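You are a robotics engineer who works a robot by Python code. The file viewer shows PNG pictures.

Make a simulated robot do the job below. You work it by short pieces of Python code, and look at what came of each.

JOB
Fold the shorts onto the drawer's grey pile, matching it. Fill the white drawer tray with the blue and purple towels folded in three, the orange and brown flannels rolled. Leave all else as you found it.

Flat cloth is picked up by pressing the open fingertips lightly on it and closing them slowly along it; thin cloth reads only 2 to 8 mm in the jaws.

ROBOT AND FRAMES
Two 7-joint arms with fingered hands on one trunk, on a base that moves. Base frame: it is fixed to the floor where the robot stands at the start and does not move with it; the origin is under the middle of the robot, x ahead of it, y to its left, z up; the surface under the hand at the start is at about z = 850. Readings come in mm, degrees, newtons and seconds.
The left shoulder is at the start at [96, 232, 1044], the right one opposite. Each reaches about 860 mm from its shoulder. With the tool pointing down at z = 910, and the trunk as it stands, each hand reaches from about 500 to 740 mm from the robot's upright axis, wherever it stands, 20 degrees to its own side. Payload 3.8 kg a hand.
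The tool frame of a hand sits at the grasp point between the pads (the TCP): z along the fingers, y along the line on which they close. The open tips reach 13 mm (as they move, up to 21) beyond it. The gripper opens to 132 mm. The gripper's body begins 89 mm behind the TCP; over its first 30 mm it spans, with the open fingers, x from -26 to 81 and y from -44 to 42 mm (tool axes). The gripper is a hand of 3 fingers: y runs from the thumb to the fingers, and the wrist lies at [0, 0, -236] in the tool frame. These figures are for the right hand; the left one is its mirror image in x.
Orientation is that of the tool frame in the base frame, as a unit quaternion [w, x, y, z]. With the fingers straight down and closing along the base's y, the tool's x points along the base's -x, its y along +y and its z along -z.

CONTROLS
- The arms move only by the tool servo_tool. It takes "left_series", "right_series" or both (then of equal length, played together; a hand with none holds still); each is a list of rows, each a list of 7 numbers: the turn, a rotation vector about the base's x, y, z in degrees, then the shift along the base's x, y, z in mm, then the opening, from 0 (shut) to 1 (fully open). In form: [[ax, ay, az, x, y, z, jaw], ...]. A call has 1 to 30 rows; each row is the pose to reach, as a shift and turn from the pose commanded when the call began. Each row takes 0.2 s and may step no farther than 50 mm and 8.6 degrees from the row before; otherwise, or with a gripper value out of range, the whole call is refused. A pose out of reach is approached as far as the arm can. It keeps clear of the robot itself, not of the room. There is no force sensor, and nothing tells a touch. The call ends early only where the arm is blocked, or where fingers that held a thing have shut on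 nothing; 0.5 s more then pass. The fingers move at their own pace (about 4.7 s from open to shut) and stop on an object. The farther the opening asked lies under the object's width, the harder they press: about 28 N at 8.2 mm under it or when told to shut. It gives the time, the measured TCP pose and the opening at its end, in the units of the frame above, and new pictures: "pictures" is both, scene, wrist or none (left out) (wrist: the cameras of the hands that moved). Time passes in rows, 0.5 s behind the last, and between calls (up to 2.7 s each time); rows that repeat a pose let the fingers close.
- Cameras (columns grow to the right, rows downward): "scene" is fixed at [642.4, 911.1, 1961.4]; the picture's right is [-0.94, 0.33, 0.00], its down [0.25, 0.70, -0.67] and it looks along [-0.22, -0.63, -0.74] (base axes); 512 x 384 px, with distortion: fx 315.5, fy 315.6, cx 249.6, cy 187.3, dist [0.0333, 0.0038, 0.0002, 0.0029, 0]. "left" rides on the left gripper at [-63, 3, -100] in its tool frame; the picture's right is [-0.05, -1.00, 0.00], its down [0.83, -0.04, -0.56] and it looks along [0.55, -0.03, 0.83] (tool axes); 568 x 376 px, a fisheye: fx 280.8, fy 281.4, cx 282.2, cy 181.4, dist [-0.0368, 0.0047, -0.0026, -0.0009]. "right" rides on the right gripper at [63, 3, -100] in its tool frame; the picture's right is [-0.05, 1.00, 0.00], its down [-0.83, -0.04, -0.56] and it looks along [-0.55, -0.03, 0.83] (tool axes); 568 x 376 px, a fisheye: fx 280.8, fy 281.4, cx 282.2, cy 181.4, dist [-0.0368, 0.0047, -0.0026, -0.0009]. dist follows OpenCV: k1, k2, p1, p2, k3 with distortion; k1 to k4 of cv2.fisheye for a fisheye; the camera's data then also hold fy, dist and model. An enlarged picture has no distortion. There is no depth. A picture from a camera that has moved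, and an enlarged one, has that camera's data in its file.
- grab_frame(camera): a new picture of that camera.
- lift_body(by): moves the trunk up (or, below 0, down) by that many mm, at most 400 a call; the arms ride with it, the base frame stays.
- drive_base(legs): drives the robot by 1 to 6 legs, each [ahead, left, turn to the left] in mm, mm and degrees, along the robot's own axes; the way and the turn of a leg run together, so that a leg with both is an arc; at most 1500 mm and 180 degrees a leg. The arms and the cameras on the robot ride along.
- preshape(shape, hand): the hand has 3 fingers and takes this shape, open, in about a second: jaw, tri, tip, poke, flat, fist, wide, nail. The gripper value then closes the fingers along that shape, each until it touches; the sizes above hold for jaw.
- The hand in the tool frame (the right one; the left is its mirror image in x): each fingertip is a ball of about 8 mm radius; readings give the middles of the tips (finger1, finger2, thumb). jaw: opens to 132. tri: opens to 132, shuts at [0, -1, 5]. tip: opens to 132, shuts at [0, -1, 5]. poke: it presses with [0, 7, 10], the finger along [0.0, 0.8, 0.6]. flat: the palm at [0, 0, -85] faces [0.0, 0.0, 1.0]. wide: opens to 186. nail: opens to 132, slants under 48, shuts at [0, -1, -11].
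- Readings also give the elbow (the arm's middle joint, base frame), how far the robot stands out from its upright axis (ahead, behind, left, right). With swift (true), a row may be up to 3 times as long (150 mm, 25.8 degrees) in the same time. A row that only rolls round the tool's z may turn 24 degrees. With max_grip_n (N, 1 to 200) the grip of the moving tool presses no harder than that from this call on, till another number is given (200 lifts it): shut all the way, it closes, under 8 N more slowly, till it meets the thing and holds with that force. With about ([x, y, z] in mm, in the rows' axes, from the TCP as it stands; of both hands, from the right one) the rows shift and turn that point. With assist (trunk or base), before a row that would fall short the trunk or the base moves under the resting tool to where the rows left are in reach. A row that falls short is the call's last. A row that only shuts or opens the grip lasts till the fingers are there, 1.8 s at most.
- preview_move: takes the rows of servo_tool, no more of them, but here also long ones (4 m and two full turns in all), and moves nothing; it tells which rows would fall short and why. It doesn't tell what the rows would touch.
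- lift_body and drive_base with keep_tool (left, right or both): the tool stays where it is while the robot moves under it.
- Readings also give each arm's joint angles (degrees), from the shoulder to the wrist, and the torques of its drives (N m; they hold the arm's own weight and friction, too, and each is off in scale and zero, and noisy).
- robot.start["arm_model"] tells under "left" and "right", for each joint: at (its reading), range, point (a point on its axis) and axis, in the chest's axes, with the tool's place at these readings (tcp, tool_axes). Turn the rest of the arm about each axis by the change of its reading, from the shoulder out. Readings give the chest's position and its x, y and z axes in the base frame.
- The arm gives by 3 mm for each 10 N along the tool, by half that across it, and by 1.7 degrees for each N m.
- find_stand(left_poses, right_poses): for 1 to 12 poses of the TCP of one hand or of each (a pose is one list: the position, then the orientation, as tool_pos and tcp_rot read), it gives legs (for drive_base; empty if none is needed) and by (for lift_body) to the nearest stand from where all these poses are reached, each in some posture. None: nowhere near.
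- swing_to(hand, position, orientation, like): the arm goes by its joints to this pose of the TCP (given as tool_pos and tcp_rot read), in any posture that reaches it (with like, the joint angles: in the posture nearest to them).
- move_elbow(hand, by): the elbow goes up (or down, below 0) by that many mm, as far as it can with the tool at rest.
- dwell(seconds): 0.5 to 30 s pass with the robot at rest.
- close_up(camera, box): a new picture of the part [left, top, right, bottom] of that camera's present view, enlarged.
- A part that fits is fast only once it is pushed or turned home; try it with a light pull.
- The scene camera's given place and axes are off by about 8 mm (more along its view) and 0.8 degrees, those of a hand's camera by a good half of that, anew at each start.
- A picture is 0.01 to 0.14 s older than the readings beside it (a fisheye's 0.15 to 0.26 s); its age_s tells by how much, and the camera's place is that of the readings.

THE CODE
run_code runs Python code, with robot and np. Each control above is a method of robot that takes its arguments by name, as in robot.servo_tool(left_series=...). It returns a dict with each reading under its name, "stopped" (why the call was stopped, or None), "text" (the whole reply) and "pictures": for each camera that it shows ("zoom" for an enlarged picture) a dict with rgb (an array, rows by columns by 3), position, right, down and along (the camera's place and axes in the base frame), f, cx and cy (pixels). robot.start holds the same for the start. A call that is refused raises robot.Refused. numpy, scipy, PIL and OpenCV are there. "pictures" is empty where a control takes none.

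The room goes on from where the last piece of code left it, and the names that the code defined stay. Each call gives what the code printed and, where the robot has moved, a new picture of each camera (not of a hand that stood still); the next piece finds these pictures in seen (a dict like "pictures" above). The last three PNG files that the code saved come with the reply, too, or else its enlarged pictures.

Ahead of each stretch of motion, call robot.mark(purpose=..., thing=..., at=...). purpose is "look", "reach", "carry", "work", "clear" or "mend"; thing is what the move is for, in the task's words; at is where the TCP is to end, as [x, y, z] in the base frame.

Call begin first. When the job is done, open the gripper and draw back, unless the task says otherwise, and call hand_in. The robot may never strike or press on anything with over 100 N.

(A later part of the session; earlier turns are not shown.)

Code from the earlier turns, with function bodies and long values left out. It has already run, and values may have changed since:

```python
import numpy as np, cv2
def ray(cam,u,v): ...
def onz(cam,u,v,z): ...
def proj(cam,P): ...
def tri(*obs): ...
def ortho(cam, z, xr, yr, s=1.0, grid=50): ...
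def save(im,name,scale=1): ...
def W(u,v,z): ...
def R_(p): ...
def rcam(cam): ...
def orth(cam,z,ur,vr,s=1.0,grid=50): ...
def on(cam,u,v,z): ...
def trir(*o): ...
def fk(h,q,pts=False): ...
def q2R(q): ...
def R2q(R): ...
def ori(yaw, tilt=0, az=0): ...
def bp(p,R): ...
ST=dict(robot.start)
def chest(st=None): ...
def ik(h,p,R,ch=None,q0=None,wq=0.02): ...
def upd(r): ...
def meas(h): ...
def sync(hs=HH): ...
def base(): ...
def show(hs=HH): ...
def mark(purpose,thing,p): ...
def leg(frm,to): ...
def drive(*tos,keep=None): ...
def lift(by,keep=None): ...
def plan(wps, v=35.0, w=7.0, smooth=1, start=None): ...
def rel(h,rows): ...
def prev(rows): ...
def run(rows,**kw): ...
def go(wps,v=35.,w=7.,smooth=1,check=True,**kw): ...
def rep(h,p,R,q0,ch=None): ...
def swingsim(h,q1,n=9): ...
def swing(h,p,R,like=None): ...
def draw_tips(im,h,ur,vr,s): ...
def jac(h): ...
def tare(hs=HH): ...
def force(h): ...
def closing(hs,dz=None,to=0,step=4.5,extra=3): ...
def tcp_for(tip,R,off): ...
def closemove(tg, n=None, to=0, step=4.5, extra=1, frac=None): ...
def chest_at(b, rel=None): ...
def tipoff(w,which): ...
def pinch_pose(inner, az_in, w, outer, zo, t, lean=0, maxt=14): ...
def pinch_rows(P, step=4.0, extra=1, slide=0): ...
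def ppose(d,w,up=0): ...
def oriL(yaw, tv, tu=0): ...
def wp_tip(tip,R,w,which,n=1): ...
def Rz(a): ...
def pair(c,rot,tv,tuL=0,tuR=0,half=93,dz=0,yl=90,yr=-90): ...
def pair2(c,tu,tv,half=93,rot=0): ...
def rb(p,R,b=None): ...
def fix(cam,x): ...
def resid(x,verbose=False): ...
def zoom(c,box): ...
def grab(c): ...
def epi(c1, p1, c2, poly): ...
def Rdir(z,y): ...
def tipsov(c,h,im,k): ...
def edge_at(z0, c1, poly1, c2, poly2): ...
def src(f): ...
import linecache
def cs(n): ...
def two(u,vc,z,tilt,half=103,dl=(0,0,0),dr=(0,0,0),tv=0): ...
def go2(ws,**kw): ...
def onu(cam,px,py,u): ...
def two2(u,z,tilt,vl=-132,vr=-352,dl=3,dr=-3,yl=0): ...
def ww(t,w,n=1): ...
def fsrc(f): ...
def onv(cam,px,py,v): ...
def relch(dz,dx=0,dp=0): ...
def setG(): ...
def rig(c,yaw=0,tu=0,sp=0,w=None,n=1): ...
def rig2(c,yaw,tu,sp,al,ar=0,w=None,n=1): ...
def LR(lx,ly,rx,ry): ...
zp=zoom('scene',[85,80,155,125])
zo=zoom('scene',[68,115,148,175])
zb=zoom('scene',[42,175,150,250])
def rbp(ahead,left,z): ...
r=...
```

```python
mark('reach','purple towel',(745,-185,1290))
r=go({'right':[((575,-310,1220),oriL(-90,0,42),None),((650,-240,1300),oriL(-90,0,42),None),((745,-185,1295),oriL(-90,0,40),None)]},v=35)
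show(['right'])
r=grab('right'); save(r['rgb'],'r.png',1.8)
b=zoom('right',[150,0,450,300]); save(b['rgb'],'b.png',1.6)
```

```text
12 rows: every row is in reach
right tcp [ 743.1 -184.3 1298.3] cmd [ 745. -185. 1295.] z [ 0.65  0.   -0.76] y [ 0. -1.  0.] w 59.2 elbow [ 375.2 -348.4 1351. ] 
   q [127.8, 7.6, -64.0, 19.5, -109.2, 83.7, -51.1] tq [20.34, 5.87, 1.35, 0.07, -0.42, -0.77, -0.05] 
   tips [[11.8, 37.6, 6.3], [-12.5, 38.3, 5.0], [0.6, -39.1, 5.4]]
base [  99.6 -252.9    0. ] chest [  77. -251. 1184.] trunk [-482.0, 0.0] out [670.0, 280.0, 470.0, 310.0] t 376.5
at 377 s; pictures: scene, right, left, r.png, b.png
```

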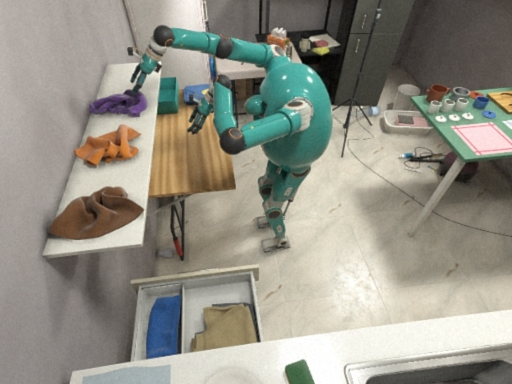

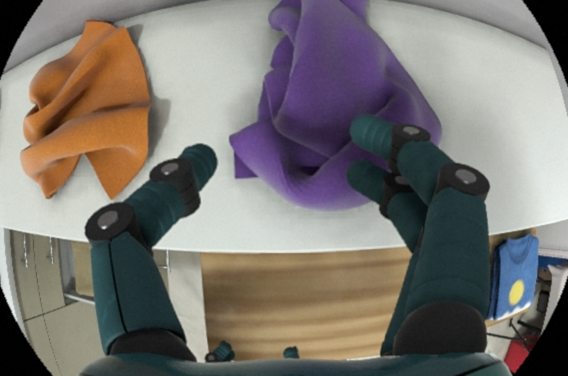

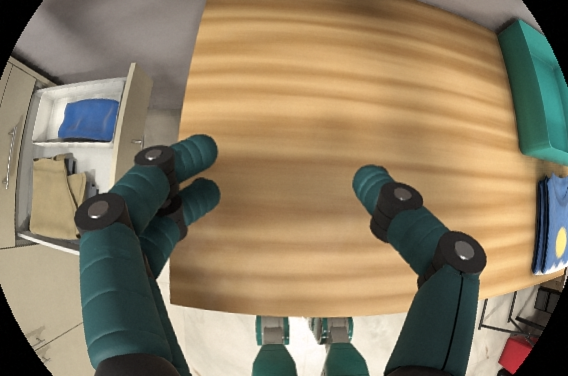

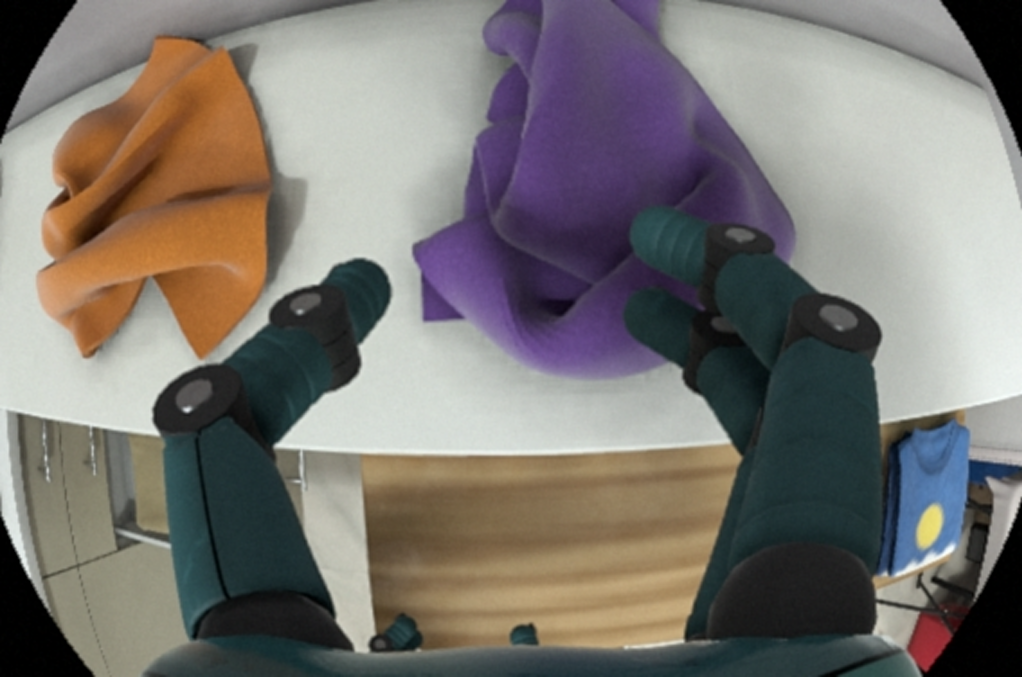

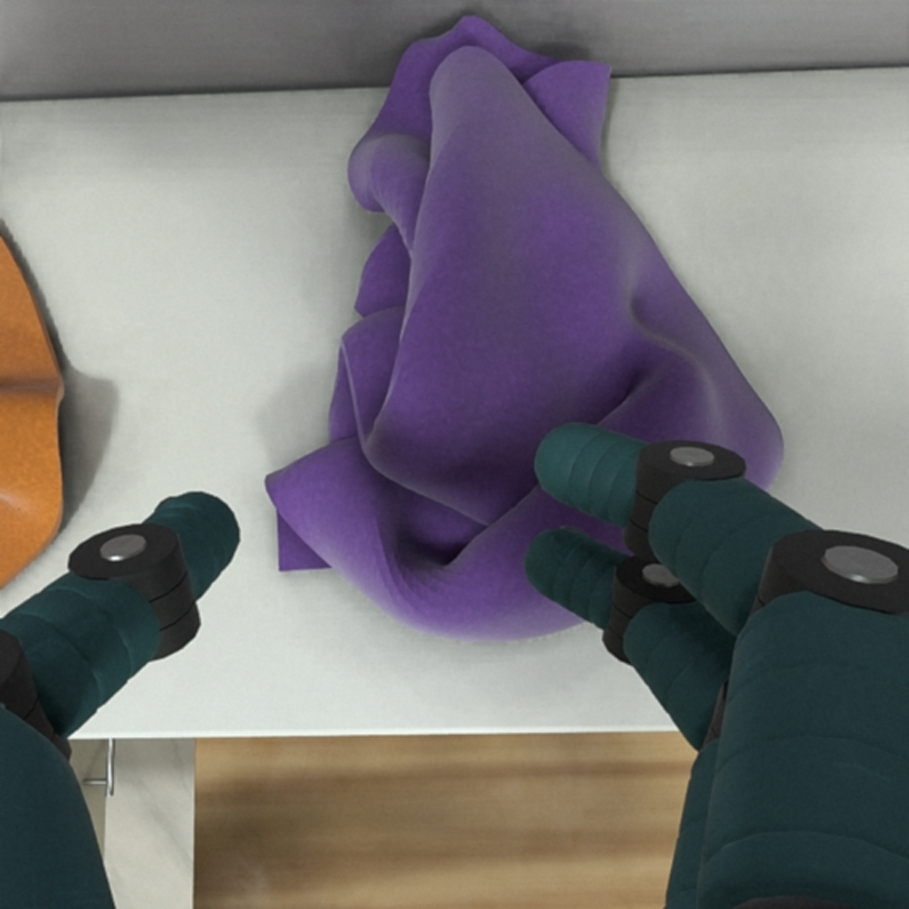

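```python
print('corner',trir((b,280/1.6,571/1.6),(zp,799/2,580/2)),'loop',trir((b,267/1.6,482/1.6),(zp,672/2,560/2)))
print([on(b,x/1.6,y/1.6,zz) for x,y,zz in [(280,571,1182),(330,568,1182),(357,438,1195),(400,620,1190),(450,565,1190),(330,490,1198)]])
save(orth(r,1188,(680,960),(-360,-80),3,20),'o.png',1)
q0=np.array(ST['right_joint angles'])
for tl in [20,30,40]:
    rep('right',np.array([765,-160,1200.]),oriL(-90,0,tl),q0)
    rep('right',np.array([765,-160,1200.]),oriL(-90,12,tl),q0)
```

```text
corner (array([ 750.4, -138.3, 1181.5]), array([0.1, 0.1])) loop (array([ 782.6, -136.3, 1192.9]), array([0.9, 0.9]))
[array([ 750.4, -138.4, 1182. ]), array([ 750.9, -158.2, 1182. ]), array([ 798.6, -171.3, 1195. ]), array([ 729.5, -185.2, 1190. ]), array([ 749.6, -204.7, 1190. ]), array([ 778.2, -160.9, 1198. ])]
right [ 765. -160. 1200.] [122.   3. -71.  11. -94.  82. -56.] 41.4 elbow [ 385. -332. 1308.] wrist [ 632. -190. 1400.]
right [ 765. -160. 1200.] [120.   6. -65.  11. -90.  79. -60.] 27.3 elbow [ 395. -350. 1308.] wrist [ 651. -226. 1401.]
right [ 765. -160. 1200.] [122.   1. -72.  11. -99.  78. -54.] 18.3 elbow [ 382. -323. 1305.] wrist [ 625. -174. 1394.]
right [ 765. -160. 1200.] [120.   4. -61.  11. -99.  76. -60.] 3.8 elbow [ 392. -343. 1307.] wrist [ 645. -212. 1398.]
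right [ 765. -160. 1200.] [ 119.    6.  -67.   27. -113.   78.  -43.] 0.0 elbow [ 399. -352. 1300.] wrist [ 613. -160. 1381.]
right [ 765. -160. 1200.] [ 112.   17.  -62.   46. -111.   73.  -40.] 0.0 elbow [ 426. -422. 1289.] wrist [ 616. -209. 1377.]
at 377 s; pictures: o.png
```

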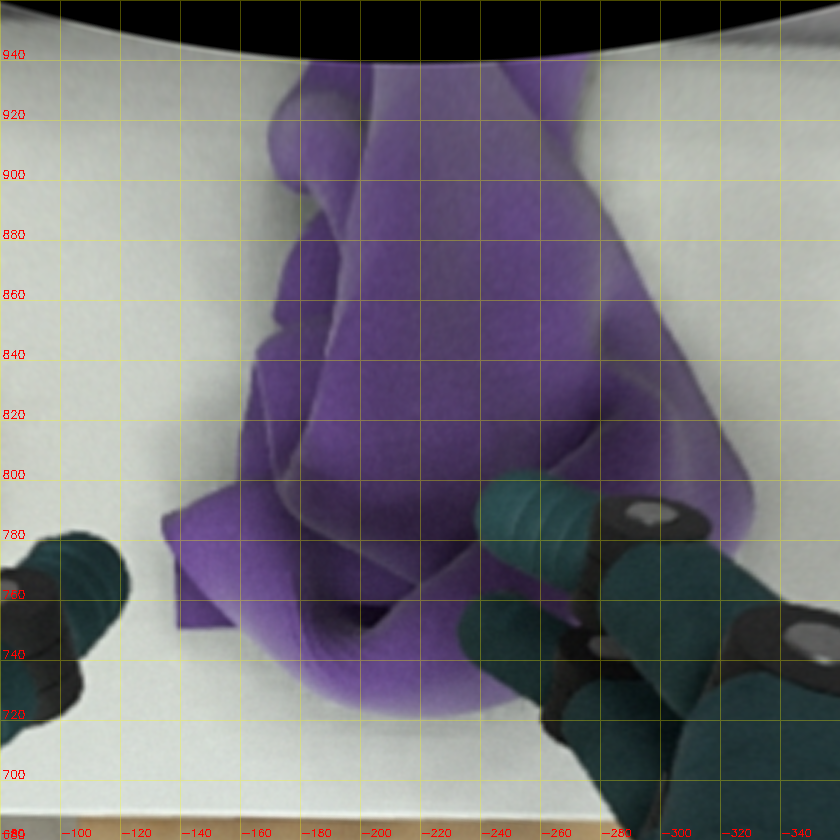

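```python
P={'right':dict(inner=(771,-183),az_in=-80,outer='thumb',zo=1190,t=12,lean=-33,slide=0.0,wend=14,maxt=14)}
p,R,_=ppose(P['right'],50);print(p,R[:,2], p+R@[12,33,5],p+R@[-12,33,5],p+R@[0,-34,4])
ch=chest_at((110,-160,0))
rep('right',p,R,q0,ch);rep('right',p+[0,0,40],R,q0,ch)
```

```text
[ 765.85021996 -150.067843   1198.40756549] [ 0.55879292 -0.08333718 -0.82510931] [ 781.02290992 -181.26906405 1205.77460592] [ 761.20060725 -184.76427083 1192.70326908] [ 765.54304269 -116.88323083 1190.        ]
right [ 766. -150. 1198.] [ 115.   19.  -68.   43. -110.   87.  -50.] 0.0 elbow [ 431. -333. 1307.] wrist [ 634. -130. 1393.]
right [ 766. -150. 1238.] [ 120.   16.  -67.   32. -109.   88.  -56.] 0.0 elbow [ 418. -308. 1327.] wrist [ 634. -130. 1433.]
at 377 s; pictures: none, as the robot has not moved
```

```python
P['right'].update(t=15.5,maxt=17)
mark('reach','purple towel',(766,-150,1200))
drive((108,-160,0),keep='right')
tare()
go({'right':[ppose(P['right'],50,40),ppose(P['right'],50,4)+(4,)]},v=22)
show(['right']);print(force('right'))
r=grab('right'); save(r['rgb'],'r.png',1.5)
zp=zoom('scene',[105,80,160,125]); save(zp['rgb'],'zp.png',2)
```

```text
8 rows: every row is in reach
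right tcp [ 765.7 -150.8 1206.4] cmd [ 766.8 -150.  1203.9] z [ 0.56 -0.13 -0.81] y [ 0.04 -0.98  0.19] w 50.8 elbow [ 424.1 -315.7 1313. ] 
   q [117.3, 16.6, -70.3, 38.5, -110.1, 87.8, -50.6] tq [21.31, 4.48, 3.0, -0.89, -0.39, -0.33, -0.1] 
   tips [[12.1, 32.3, 4.8], [-12.6, 32.1, 5.1], [-0.4, -33.9, 4.0]]
base [ 103.5 -155.7    0. ] chest [  86. -157. 1184.] trunk [-482.0, 0.0] out [690.0, 280.0, 470.0, 310.0] t 381.0
[0.2 1.2 0.4]
at 381 s; pictures: scene, right, left, r.png, zp.png
```

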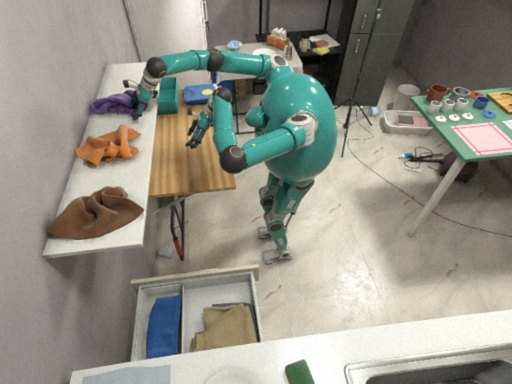

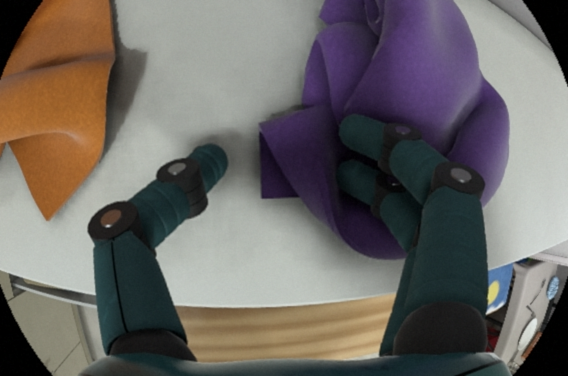

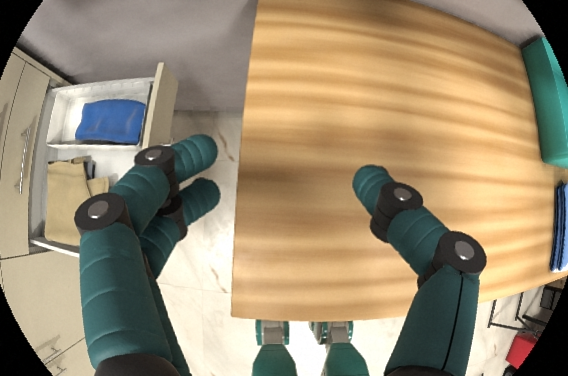

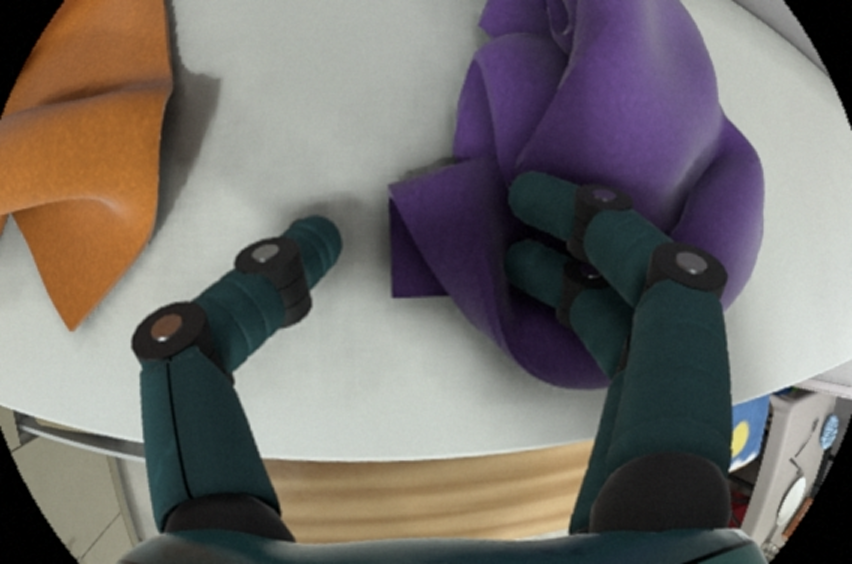

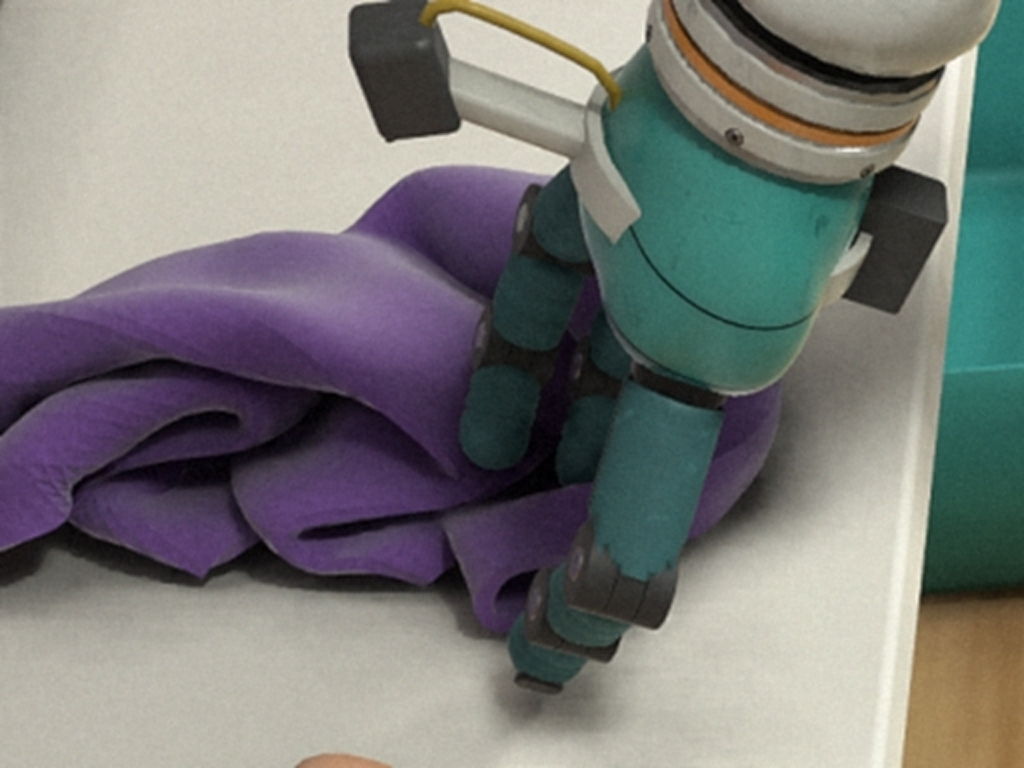

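```python
P['right'].update(zo=1185.5,t=13.5,inner=(769,-182))
go({'right':[ppose(P['right'],50,0)+(3,)]},v=22)
show(['right']);print(force('right'))
p,R=meas('right');print(p+R@np.array(ST['right_fingertips'][2]))
zp=zoom('scene',[115,95,150,122]); save(zp['rgb'],'zp.png',1.6)
```

```text
3 rows: every row is in reach
right tcp [ 763.8 -149.5 1203.3] cmd [ 764.3 -149.  1194.5] z [ 0.57 -0.1  -0.82] y [ 0.06 -0.99  0.16] w 48.2 elbow [ 427.2 -327.6 1310.9] 
   q [116.0, 18.6, -69.5, 42.3, -109.7, 87.0, -48.9] tq [11.46, 2.11, 1.11, 0.87, 1.66, 2.23, -0.32] 
   tips [[11.9, 32.7, 5.9], [-12.1, 34.3, 5.8], [-0.5, -32.0, 4.9]]
base [ 103.6 -155.7    0. ] chest [  85. -157. 1184.] trunk [-482.0, 0.0] out [690.0, 280.0, 470.0, 310.0] t 382.1
[ 8.2  5.1 14.9]
[ 764.40365882 -118.5136357  1193.86653318]
at 382 s; pictures: scene, zp.png
```

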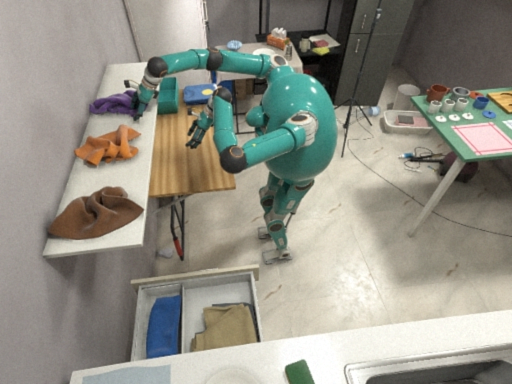

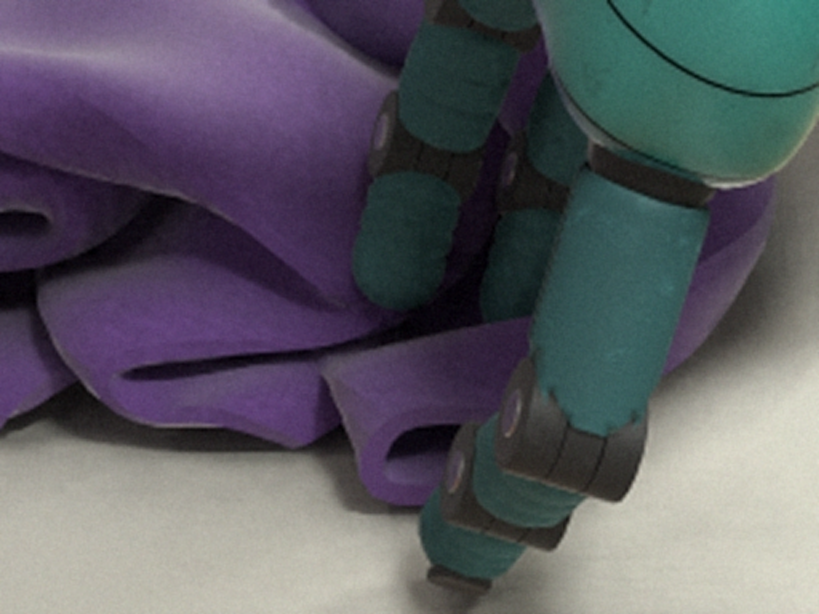

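```python
P['right'].update(zo=1190.5,t=11)
mark('reach','purple towel',(765,-168,1200))
run(pinch_rows(P,step=4.5,extra=2),max_grip_n=28)
show(['right']);print(force('right'))
b=zoom('right',[170,50,400,280]); save(b['rgb'],'b.png',1.4)
zp=zoom('scene',[115,90,155,122]); save(zp['rgb'],'zp.png',1.6)
```

```text
right tcp [ 763.9 -166.  1203.1] cmd [ 766.2 -166.5 1197.6] z [ 0.57 -0.2  -0.8 ] y [ 0.01 -0.97  0.25] w 12.8 elbow [ 425.2 -321.4 1312.9] 
   q [117.0, 17.7, -72.3, 41.1, -111.3, 89.6, -48.9] tq [16.46, 3.95, 1.8, -1.21, 0.11, 0.01, 0.01] 
   tips [[11.6, 11.8, 4.6], [-11.8, 9.6, 3.4], [0.1, -6.7, 0.2]]
base [ 103.5 -155.7    0. ] chest [  85. -157. 1184.] trunk [-482.0, 0.0] out [680.0, 280.0, 470.0, 310.0] t 385.2
[-1.6  2.5  7.4]
at 385 s; pictures: scene, right, b.png, zp.png
```

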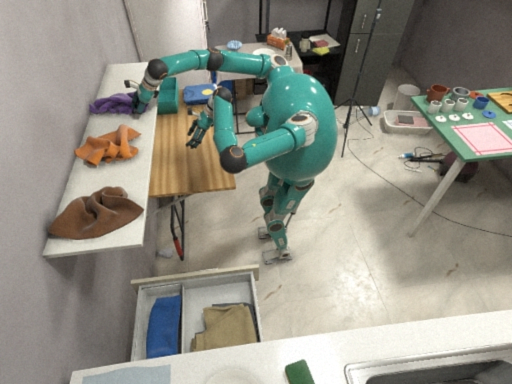

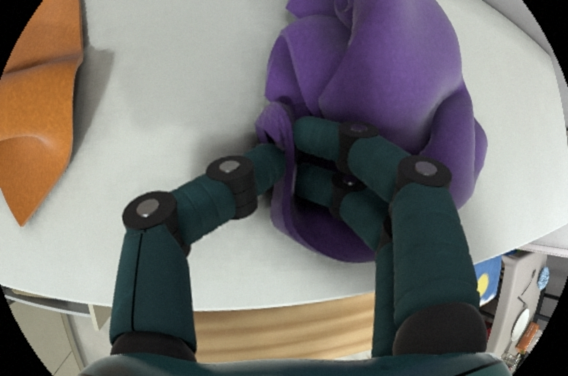

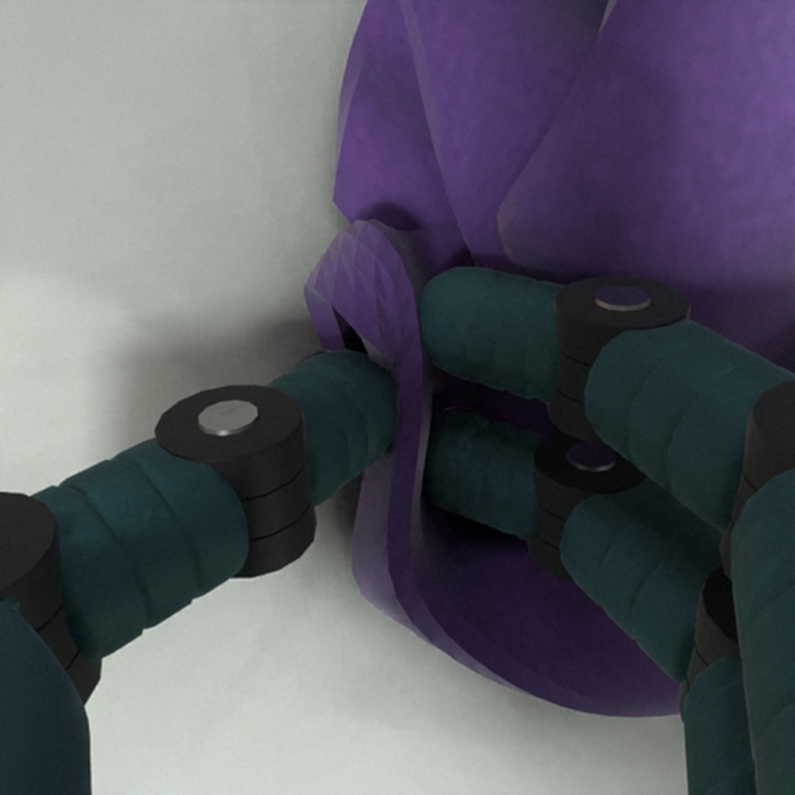

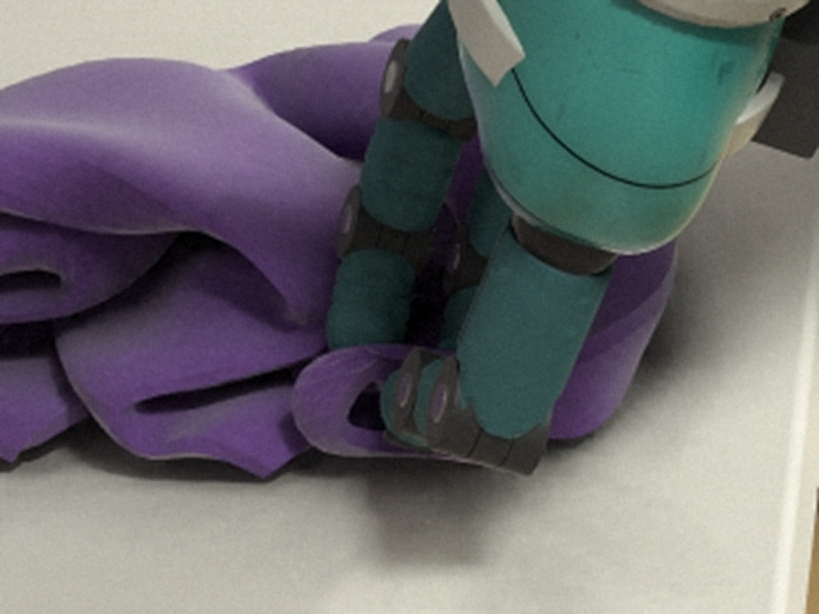

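```python
mark('carry','purple towel',(560,-330,1340))
r=go({'right':[((755,-170,1250),None,None),((690,-220,1320),oriL(-90,0,36),None),((560,-320,1340),oriL(-90,0,42),None)],
      'left':[(None,None,None),((530,-20,1100),oriL(70,-15,40),None),((500,0,1080),oriL(45,-40,30),50)]},v=25)
upd(robot.dwell(seconds=1.5))
show()
z=zoom('scene',[120,30,260,190]); save(z['rgb'],'z.png',2)
r=grab('right'); l=grab('left')
save(np.hstack([r['rgb'],l['rgb']]),'r.png',1.5)
```

```text
15 rows: every row is in reach
left tcp [ 4.9940e+02 -3.0000e-01  1.0799e+03] cmd [ 500.    0. 1080.] z [ 0.39 -0.64 -0.66] y [ 0.84  0.54 -0.04] w 50.0 elbow [ 223.1  386.  1239.9] 
   q [59.0, 93.7, -43.6, 134.3, -77.8, 39.8, -89.7] tq [10.58, 8.81, 5.06, -0.36, 0.1, -0.83, -0.09] 
   tips [[-12.5, 33.4, 6.2], [11.6, 32.6, 5.1], [-0.5, -34.2, 4.4]]
right tcp [ 559.9 -321.7 1339.5] cmd [ 560. -320. 1340.] z [ 0.67  0.   -0.74] y [ 0. -1.  0.] w 11.0 elbow [ 330.1 -577.6 1377.9] 
   q [121.0, 68.2, -58.1, 106.8, -89.8, 100.4, -24.0] tq [14.22, 0.64, 4.03, -3.37, -0.63, -0.41, -0.05] 
   tips [[12.2, 11.2, 3.8], [-11.6, 10.1, 4.3], [0.3, -7.4, 1.0]]
base [ 103.5 -155.7    0. ] chest [  86. -158. 1184.] trunk [-482.0, 0.0] out [480.0, 280.0, 610.0, 490.0] t 391.0
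at 391 s; pictures: scene, right, left, z.png, r.png
```

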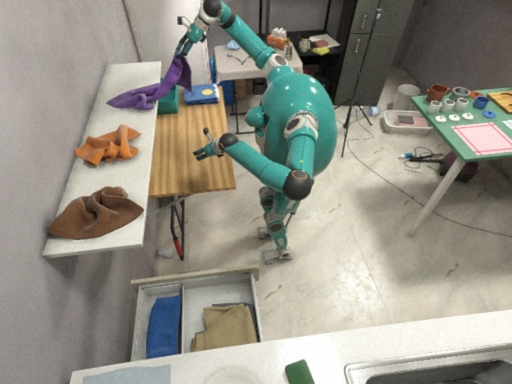

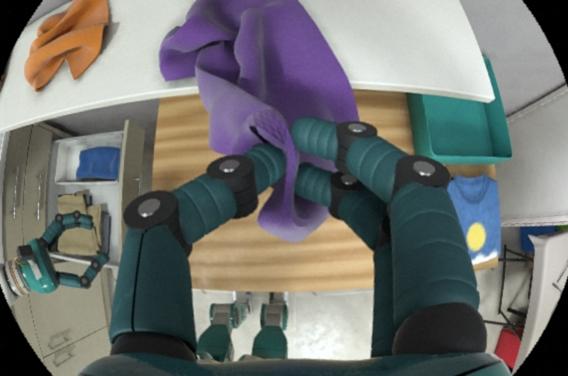

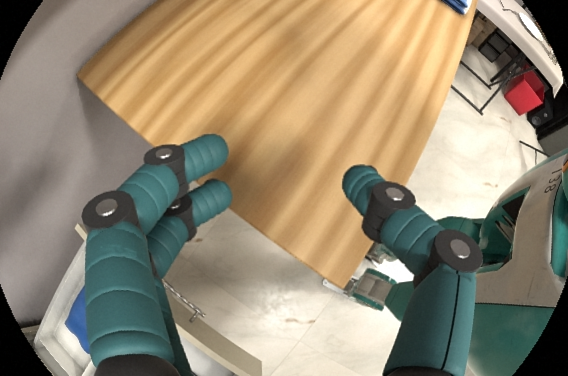

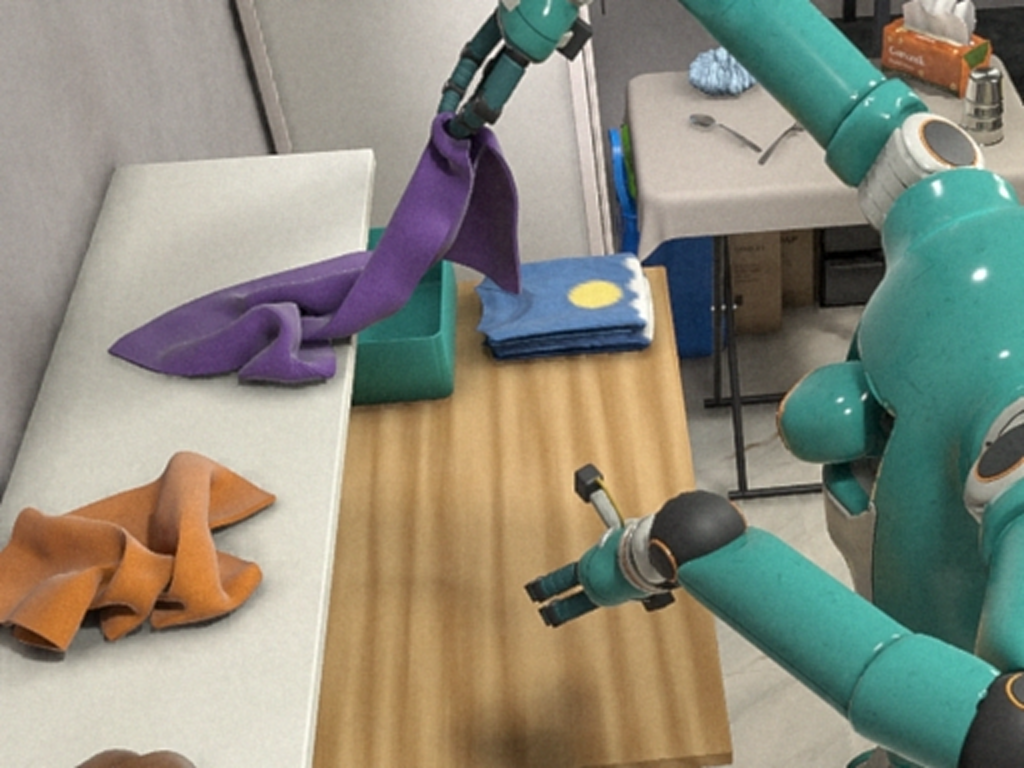

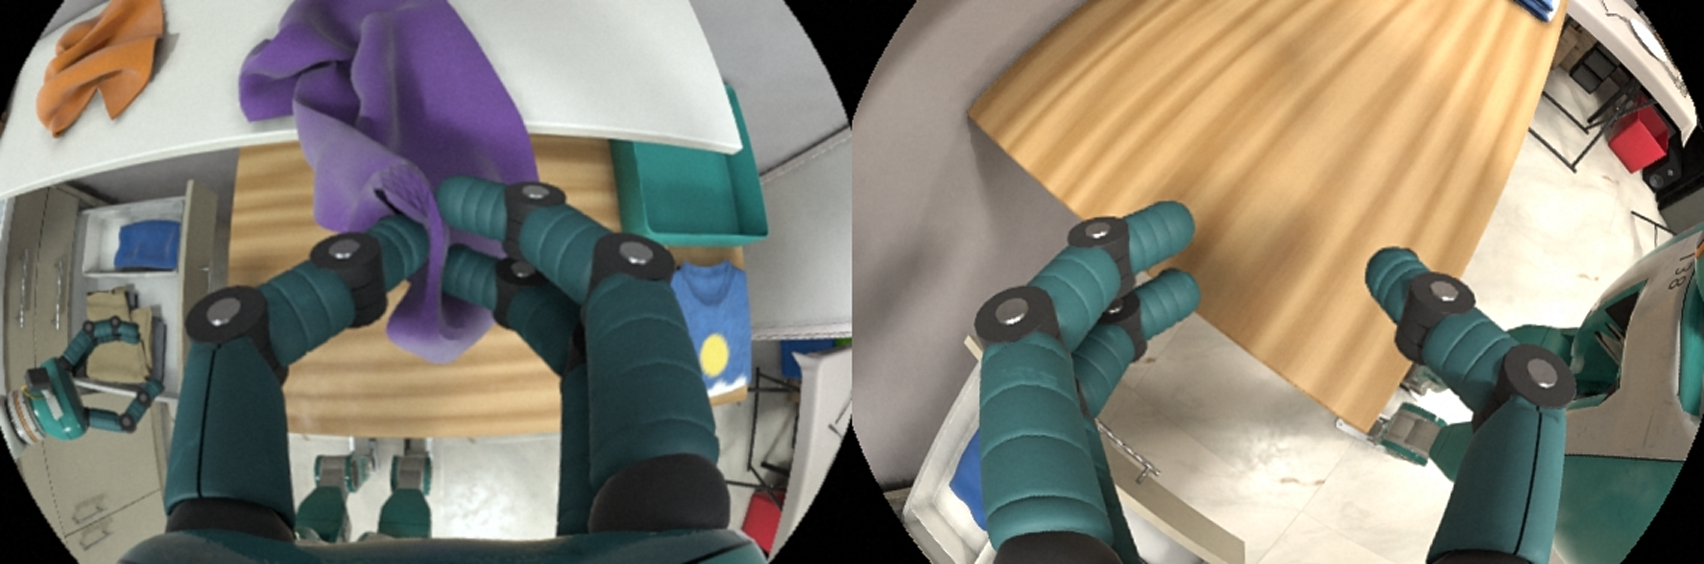

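```python
z=zoom('scene',[165,45,215,105]); save(z['rgb'],'z.png',2)
b=zoom('right',[190,70,390,270]); save(b['rgb'],'b.png',1.6)
```

```text
at 391 s; pictures: z.png, b.png
```

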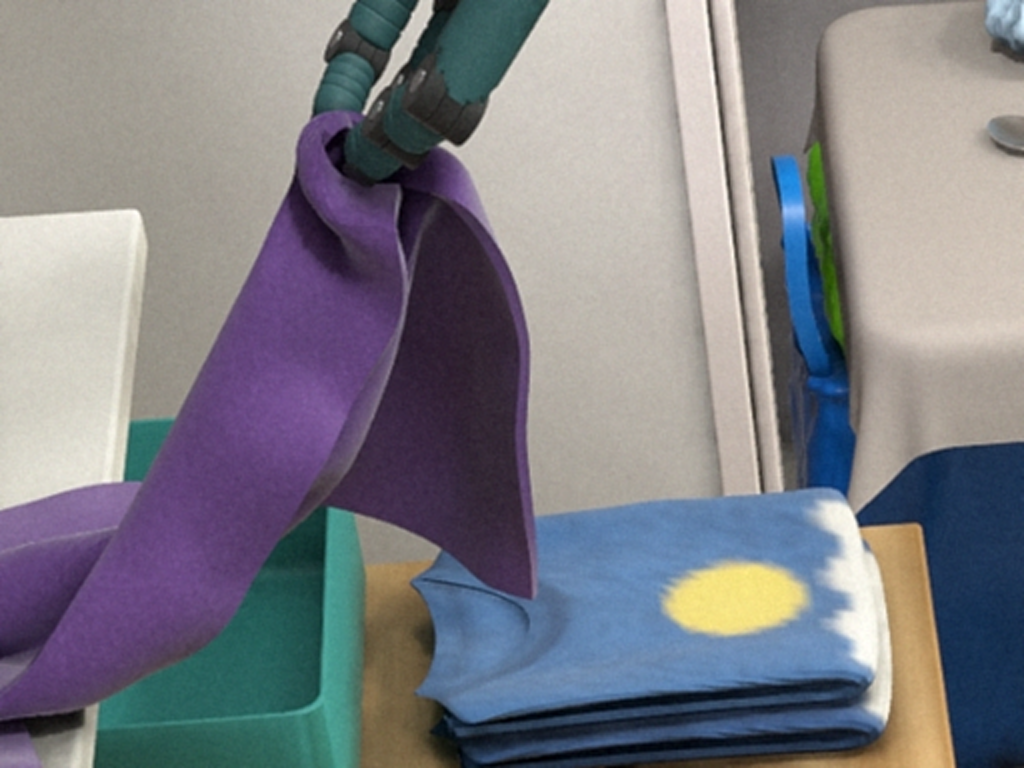

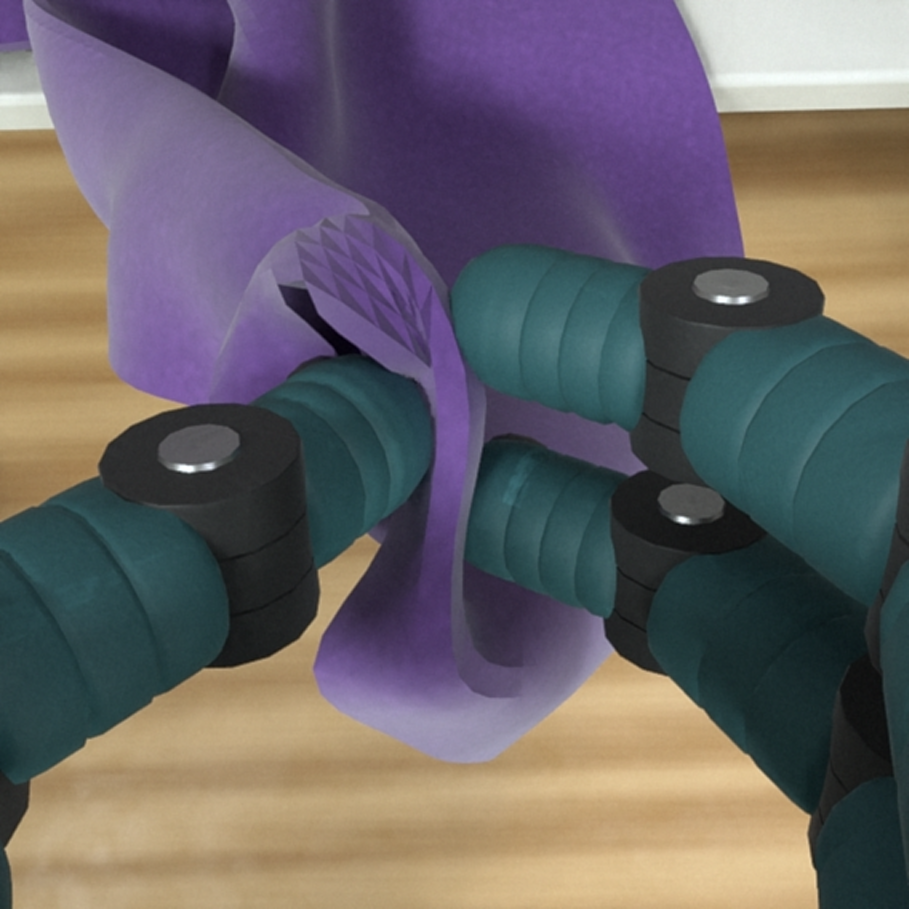

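```python
def onv(cam,px,py,v):
    a=on(cam,px,py,1000);b=on(cam,px,py,800);f=(v-a[1])/(b[1]-a[1]);return a+(b-a)*f
for v_ in [-290,-310,-330,-350]: print(onv(z,533/2,597/2,v_).round(),onv(z,522/2,330/2,v_).round())
mark('reach','purple towel',(505,-200,1180))
r=go({'left':[((505,-100,1140),Rdir((0.25,-0.9,-0.35),(1,0,0)),44),((505,-200,1180),Rdir((0.1,-1,-0.05),(1,0,0)),44)]},v=30)
show(['left'])
z=zoom('scene',[165,45,225,115]); save(z['rgb'],'z.png',2)
l=grab('left'); save(l['rgb'],'l.png',1.6)
```

```text
[ 534. -290. 1184.] [ 525. -290. 1282.]
[ 535. -310. 1172.] [ 526. -310. 1271.]
[ 536. -330. 1160.] [ 527. -330. 1261.]
[ 537. -350. 1148.] [ 527. -350. 1251.]
9 rows: every row is in reach
left tcp [ 504.5 -200.3 1180.2] cmd [ 505. -200. 1180.] z [ 0.1  -0.99 -0.05] y [1.   0.1  0.01] w 44.0 elbow [ 356.3  290.3 1101. ] 
   q [58.9, 54.6, -39.6, 120.2, -63.7, 26.1, -123.6] tq [15.53, 6.27, 5.04, 2.15, 0.21, -0.77, -0.14] 
   tips [[-12.0, 30.3, 6.7], [12.3, 29.8, 5.2], [0.4, -31.1, 4.6]]
base [ 103.5 -155.8    0. ] chest [  86. -158. 1184.] trunk [-482.0, 0.0] out [480.0, 280.0, 520.0, 490.0] t 393.3
at 394 s; pictures: scene, left, z.png, l.png
```

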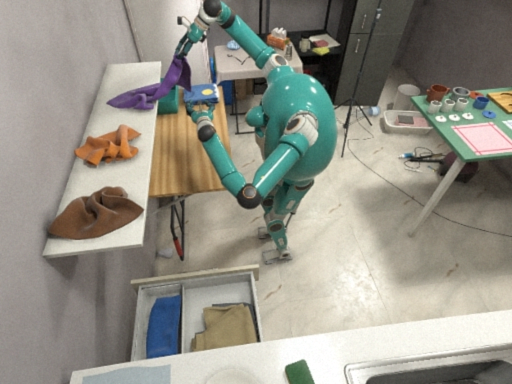

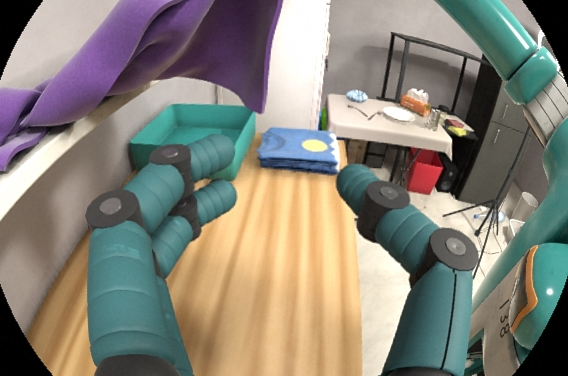

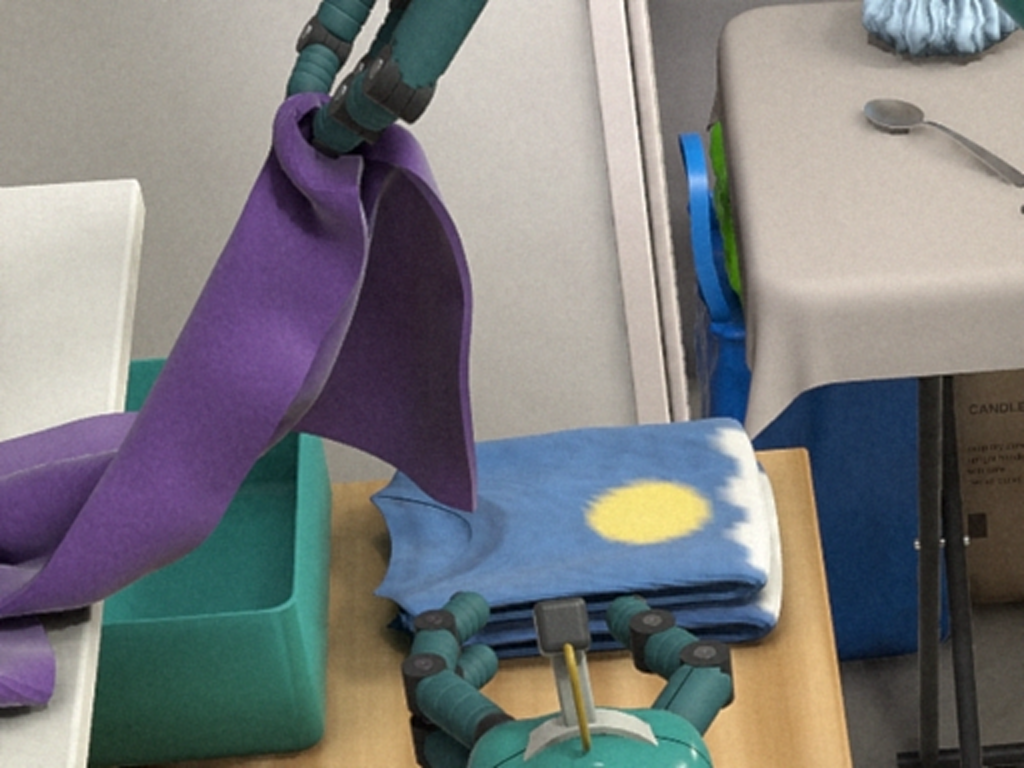

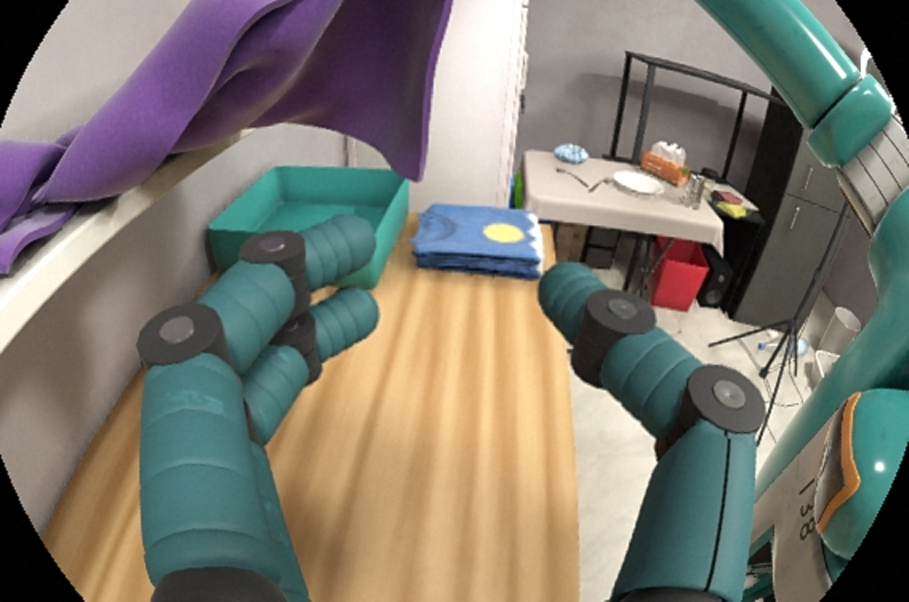

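```python
c=zoom('left',[180,0,320,130]); save(c['rgb'],'c.png',1.5)
print('C',trir((l,419/1.6,181/1.6),(z,471/2,512/2)))
fsrc(epi)
```

```text
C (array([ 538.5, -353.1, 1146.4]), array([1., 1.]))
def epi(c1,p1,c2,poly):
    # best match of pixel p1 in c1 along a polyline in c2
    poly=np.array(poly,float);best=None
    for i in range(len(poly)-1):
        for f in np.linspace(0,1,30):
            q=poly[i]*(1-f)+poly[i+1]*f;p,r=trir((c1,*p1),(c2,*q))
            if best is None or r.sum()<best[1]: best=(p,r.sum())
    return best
at 394 s; pictures: c.png
```

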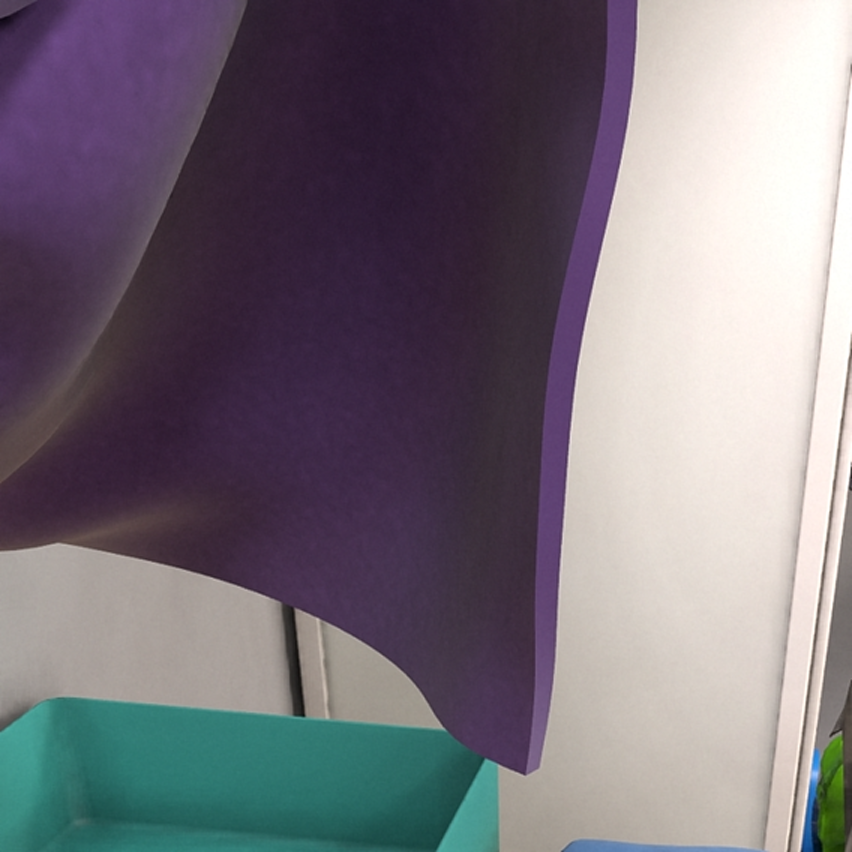

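```python
for zz in [1146,1200,1250,1290]: print(zz,on(b,315/1.6,675/1.6,zz),on(b,475/1.6,762/1.6,zz),on(b,608/1.6,655/1.6,zz),on(b,380/1.6,535/1.6,zz))
zpoly=np.array([(471,512),(440,499),(410,476),(370,453),(335,441),(305,433)])/2
for p in [(450,738),(410,672),(300,610),(150,562),(60,545)]: print(p,epi(c,np.array(p)/1.5,z,zpoly))
zpoly=np.array([(471,512),(468,440),(464,380),(468,310),(455,235),(425,190)])/2
for p in [(548,600),(560,400),(595,200),(622,20)]: print(p,epi(c,np.array(p)/1.5,z,zpoly))
print(onv(c,533/1.5,773/1.5,-330),onv(c,533/1.5,773/1.5,-345))
```

```text
1146 [ 532.1 -284.3 1146. ] [ 507.8 -327.3 1146. ] [ 535.5 -364.4 1146. ] [ 570.2 -303.  1146. ]
1200 [ 533.  -291.6 1200. ] [ 512.8 -327.2 1200. ] [ 535.8 -357.9 1200. ] [ 564.5 -307.1 1200. ]
1250 [ 533.8 -298.3 1250. ] [ 517.5 -327.1 1250. ] [ 536.1 -351.9 1250. ] [ 559.2 -310.8 1250. ]
1290 [ 534.4 -303.7 1290. ] [ 521.3 -327.  1290. ] [ 536.3 -347.  1290. ] [ 555.  -313.8 1290. ]
(450, 738) (array([ 582.5, -485.4, 1096.6]), np.float64(0.0))
(410, 672) (array([ 547.8, -303. , 1182.3]), np.float64(0.0))
(300, 610) (array([ 594.3, -393.7, 1160.3]), np.float64(0.0))
(150, 562) (array([ 604.3, -351.9, 1184.1]), np.float64(9.2))
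(60, 545) (array([ 543. , -204. , 1231.8]), np.float64(14.6))
(548, 600) (array([ 536.5, -366.8, 1175.3]), np.float64(0.0))
(560, 400) (array([ 533. , -352.2, 1212.3]), np.float64(0.2))
(595, 200) (array([ 528. , -348.9, 1240.3]), np.float64(0.0))
(622, 20) (array([ 528.4, -367.5, 1262.1]), np.float64(2.6))
[ 533.17651316 -330.         1156.18421053] [ 535.51532895 -345.         1149.60526316]
at 394 s; pictures: none, as the robot has not moved
```

```python
l_old=l;c_old=c
mark('reach','purple towel',(505,-295,1168))
drive((0,-200,0),keep='both')
Rl=Rdir((0.62,-0.78,0.0),(1,0.8,0))
r=go({'left':[((500,-285,1168),Rl,44)]},v=25)
show()
z=zoom('scene',[165,45,225,115]); save(z['rgb'],'z.png',2)
l=grab('left'); save(l['rgb'],'l.png',1.6)
```

```text
5 rows: every row is in reach
left tcp [ 499.9 -286.2 1168.9] cmd [ 500. -285. 1168.] z [ 0.62 -0.78  0.  ] y [0.78 0.62 0.  ] w 44.0 elbow [ 306.3  166.8 1291. ] 
   q [106.5, 52.6, -100.3, 121.3, -25.6, -42.3, -140.9] tq [17.1, 4.23, 5.02, -0.85, -0.43, -0.73, -0.04] 
   tips [[-12.0, 30.3, 6.7], [12.3, 29.8, 5.2], [0.4, -31.1, 4.6]]
right tcp [ 559.6 -322.1 1340.5] cmd [ 559.6 -322.2 1340.6] z [ 0.67 -0.   -0.74] y [ 0. -1.  0.] w 10.5 elbow [ 274.7 -553.7 1374.8] 
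   q [120.5, 53.6, -63.4, 84.1, -99.2, 94.8, -33.7] tq [18.09, 2.22, 4.48, -2.07, -0.58, -0.54, 0.0] 
   tips [[12.2, 11.2, 3.8], [-11.6, 10.1, 4.3], [0.3, -7.4, 1.0]]
base [ 2.200e+00 -2.014e+02  1.000e-01] chest [ -17. -201. 1184.] trunk [-482.0, -1.0] out [580.0, 280.0, 440.0, 420.0] t 399.7
at 400 s; pictures: scene, left, z.png, l.png
```

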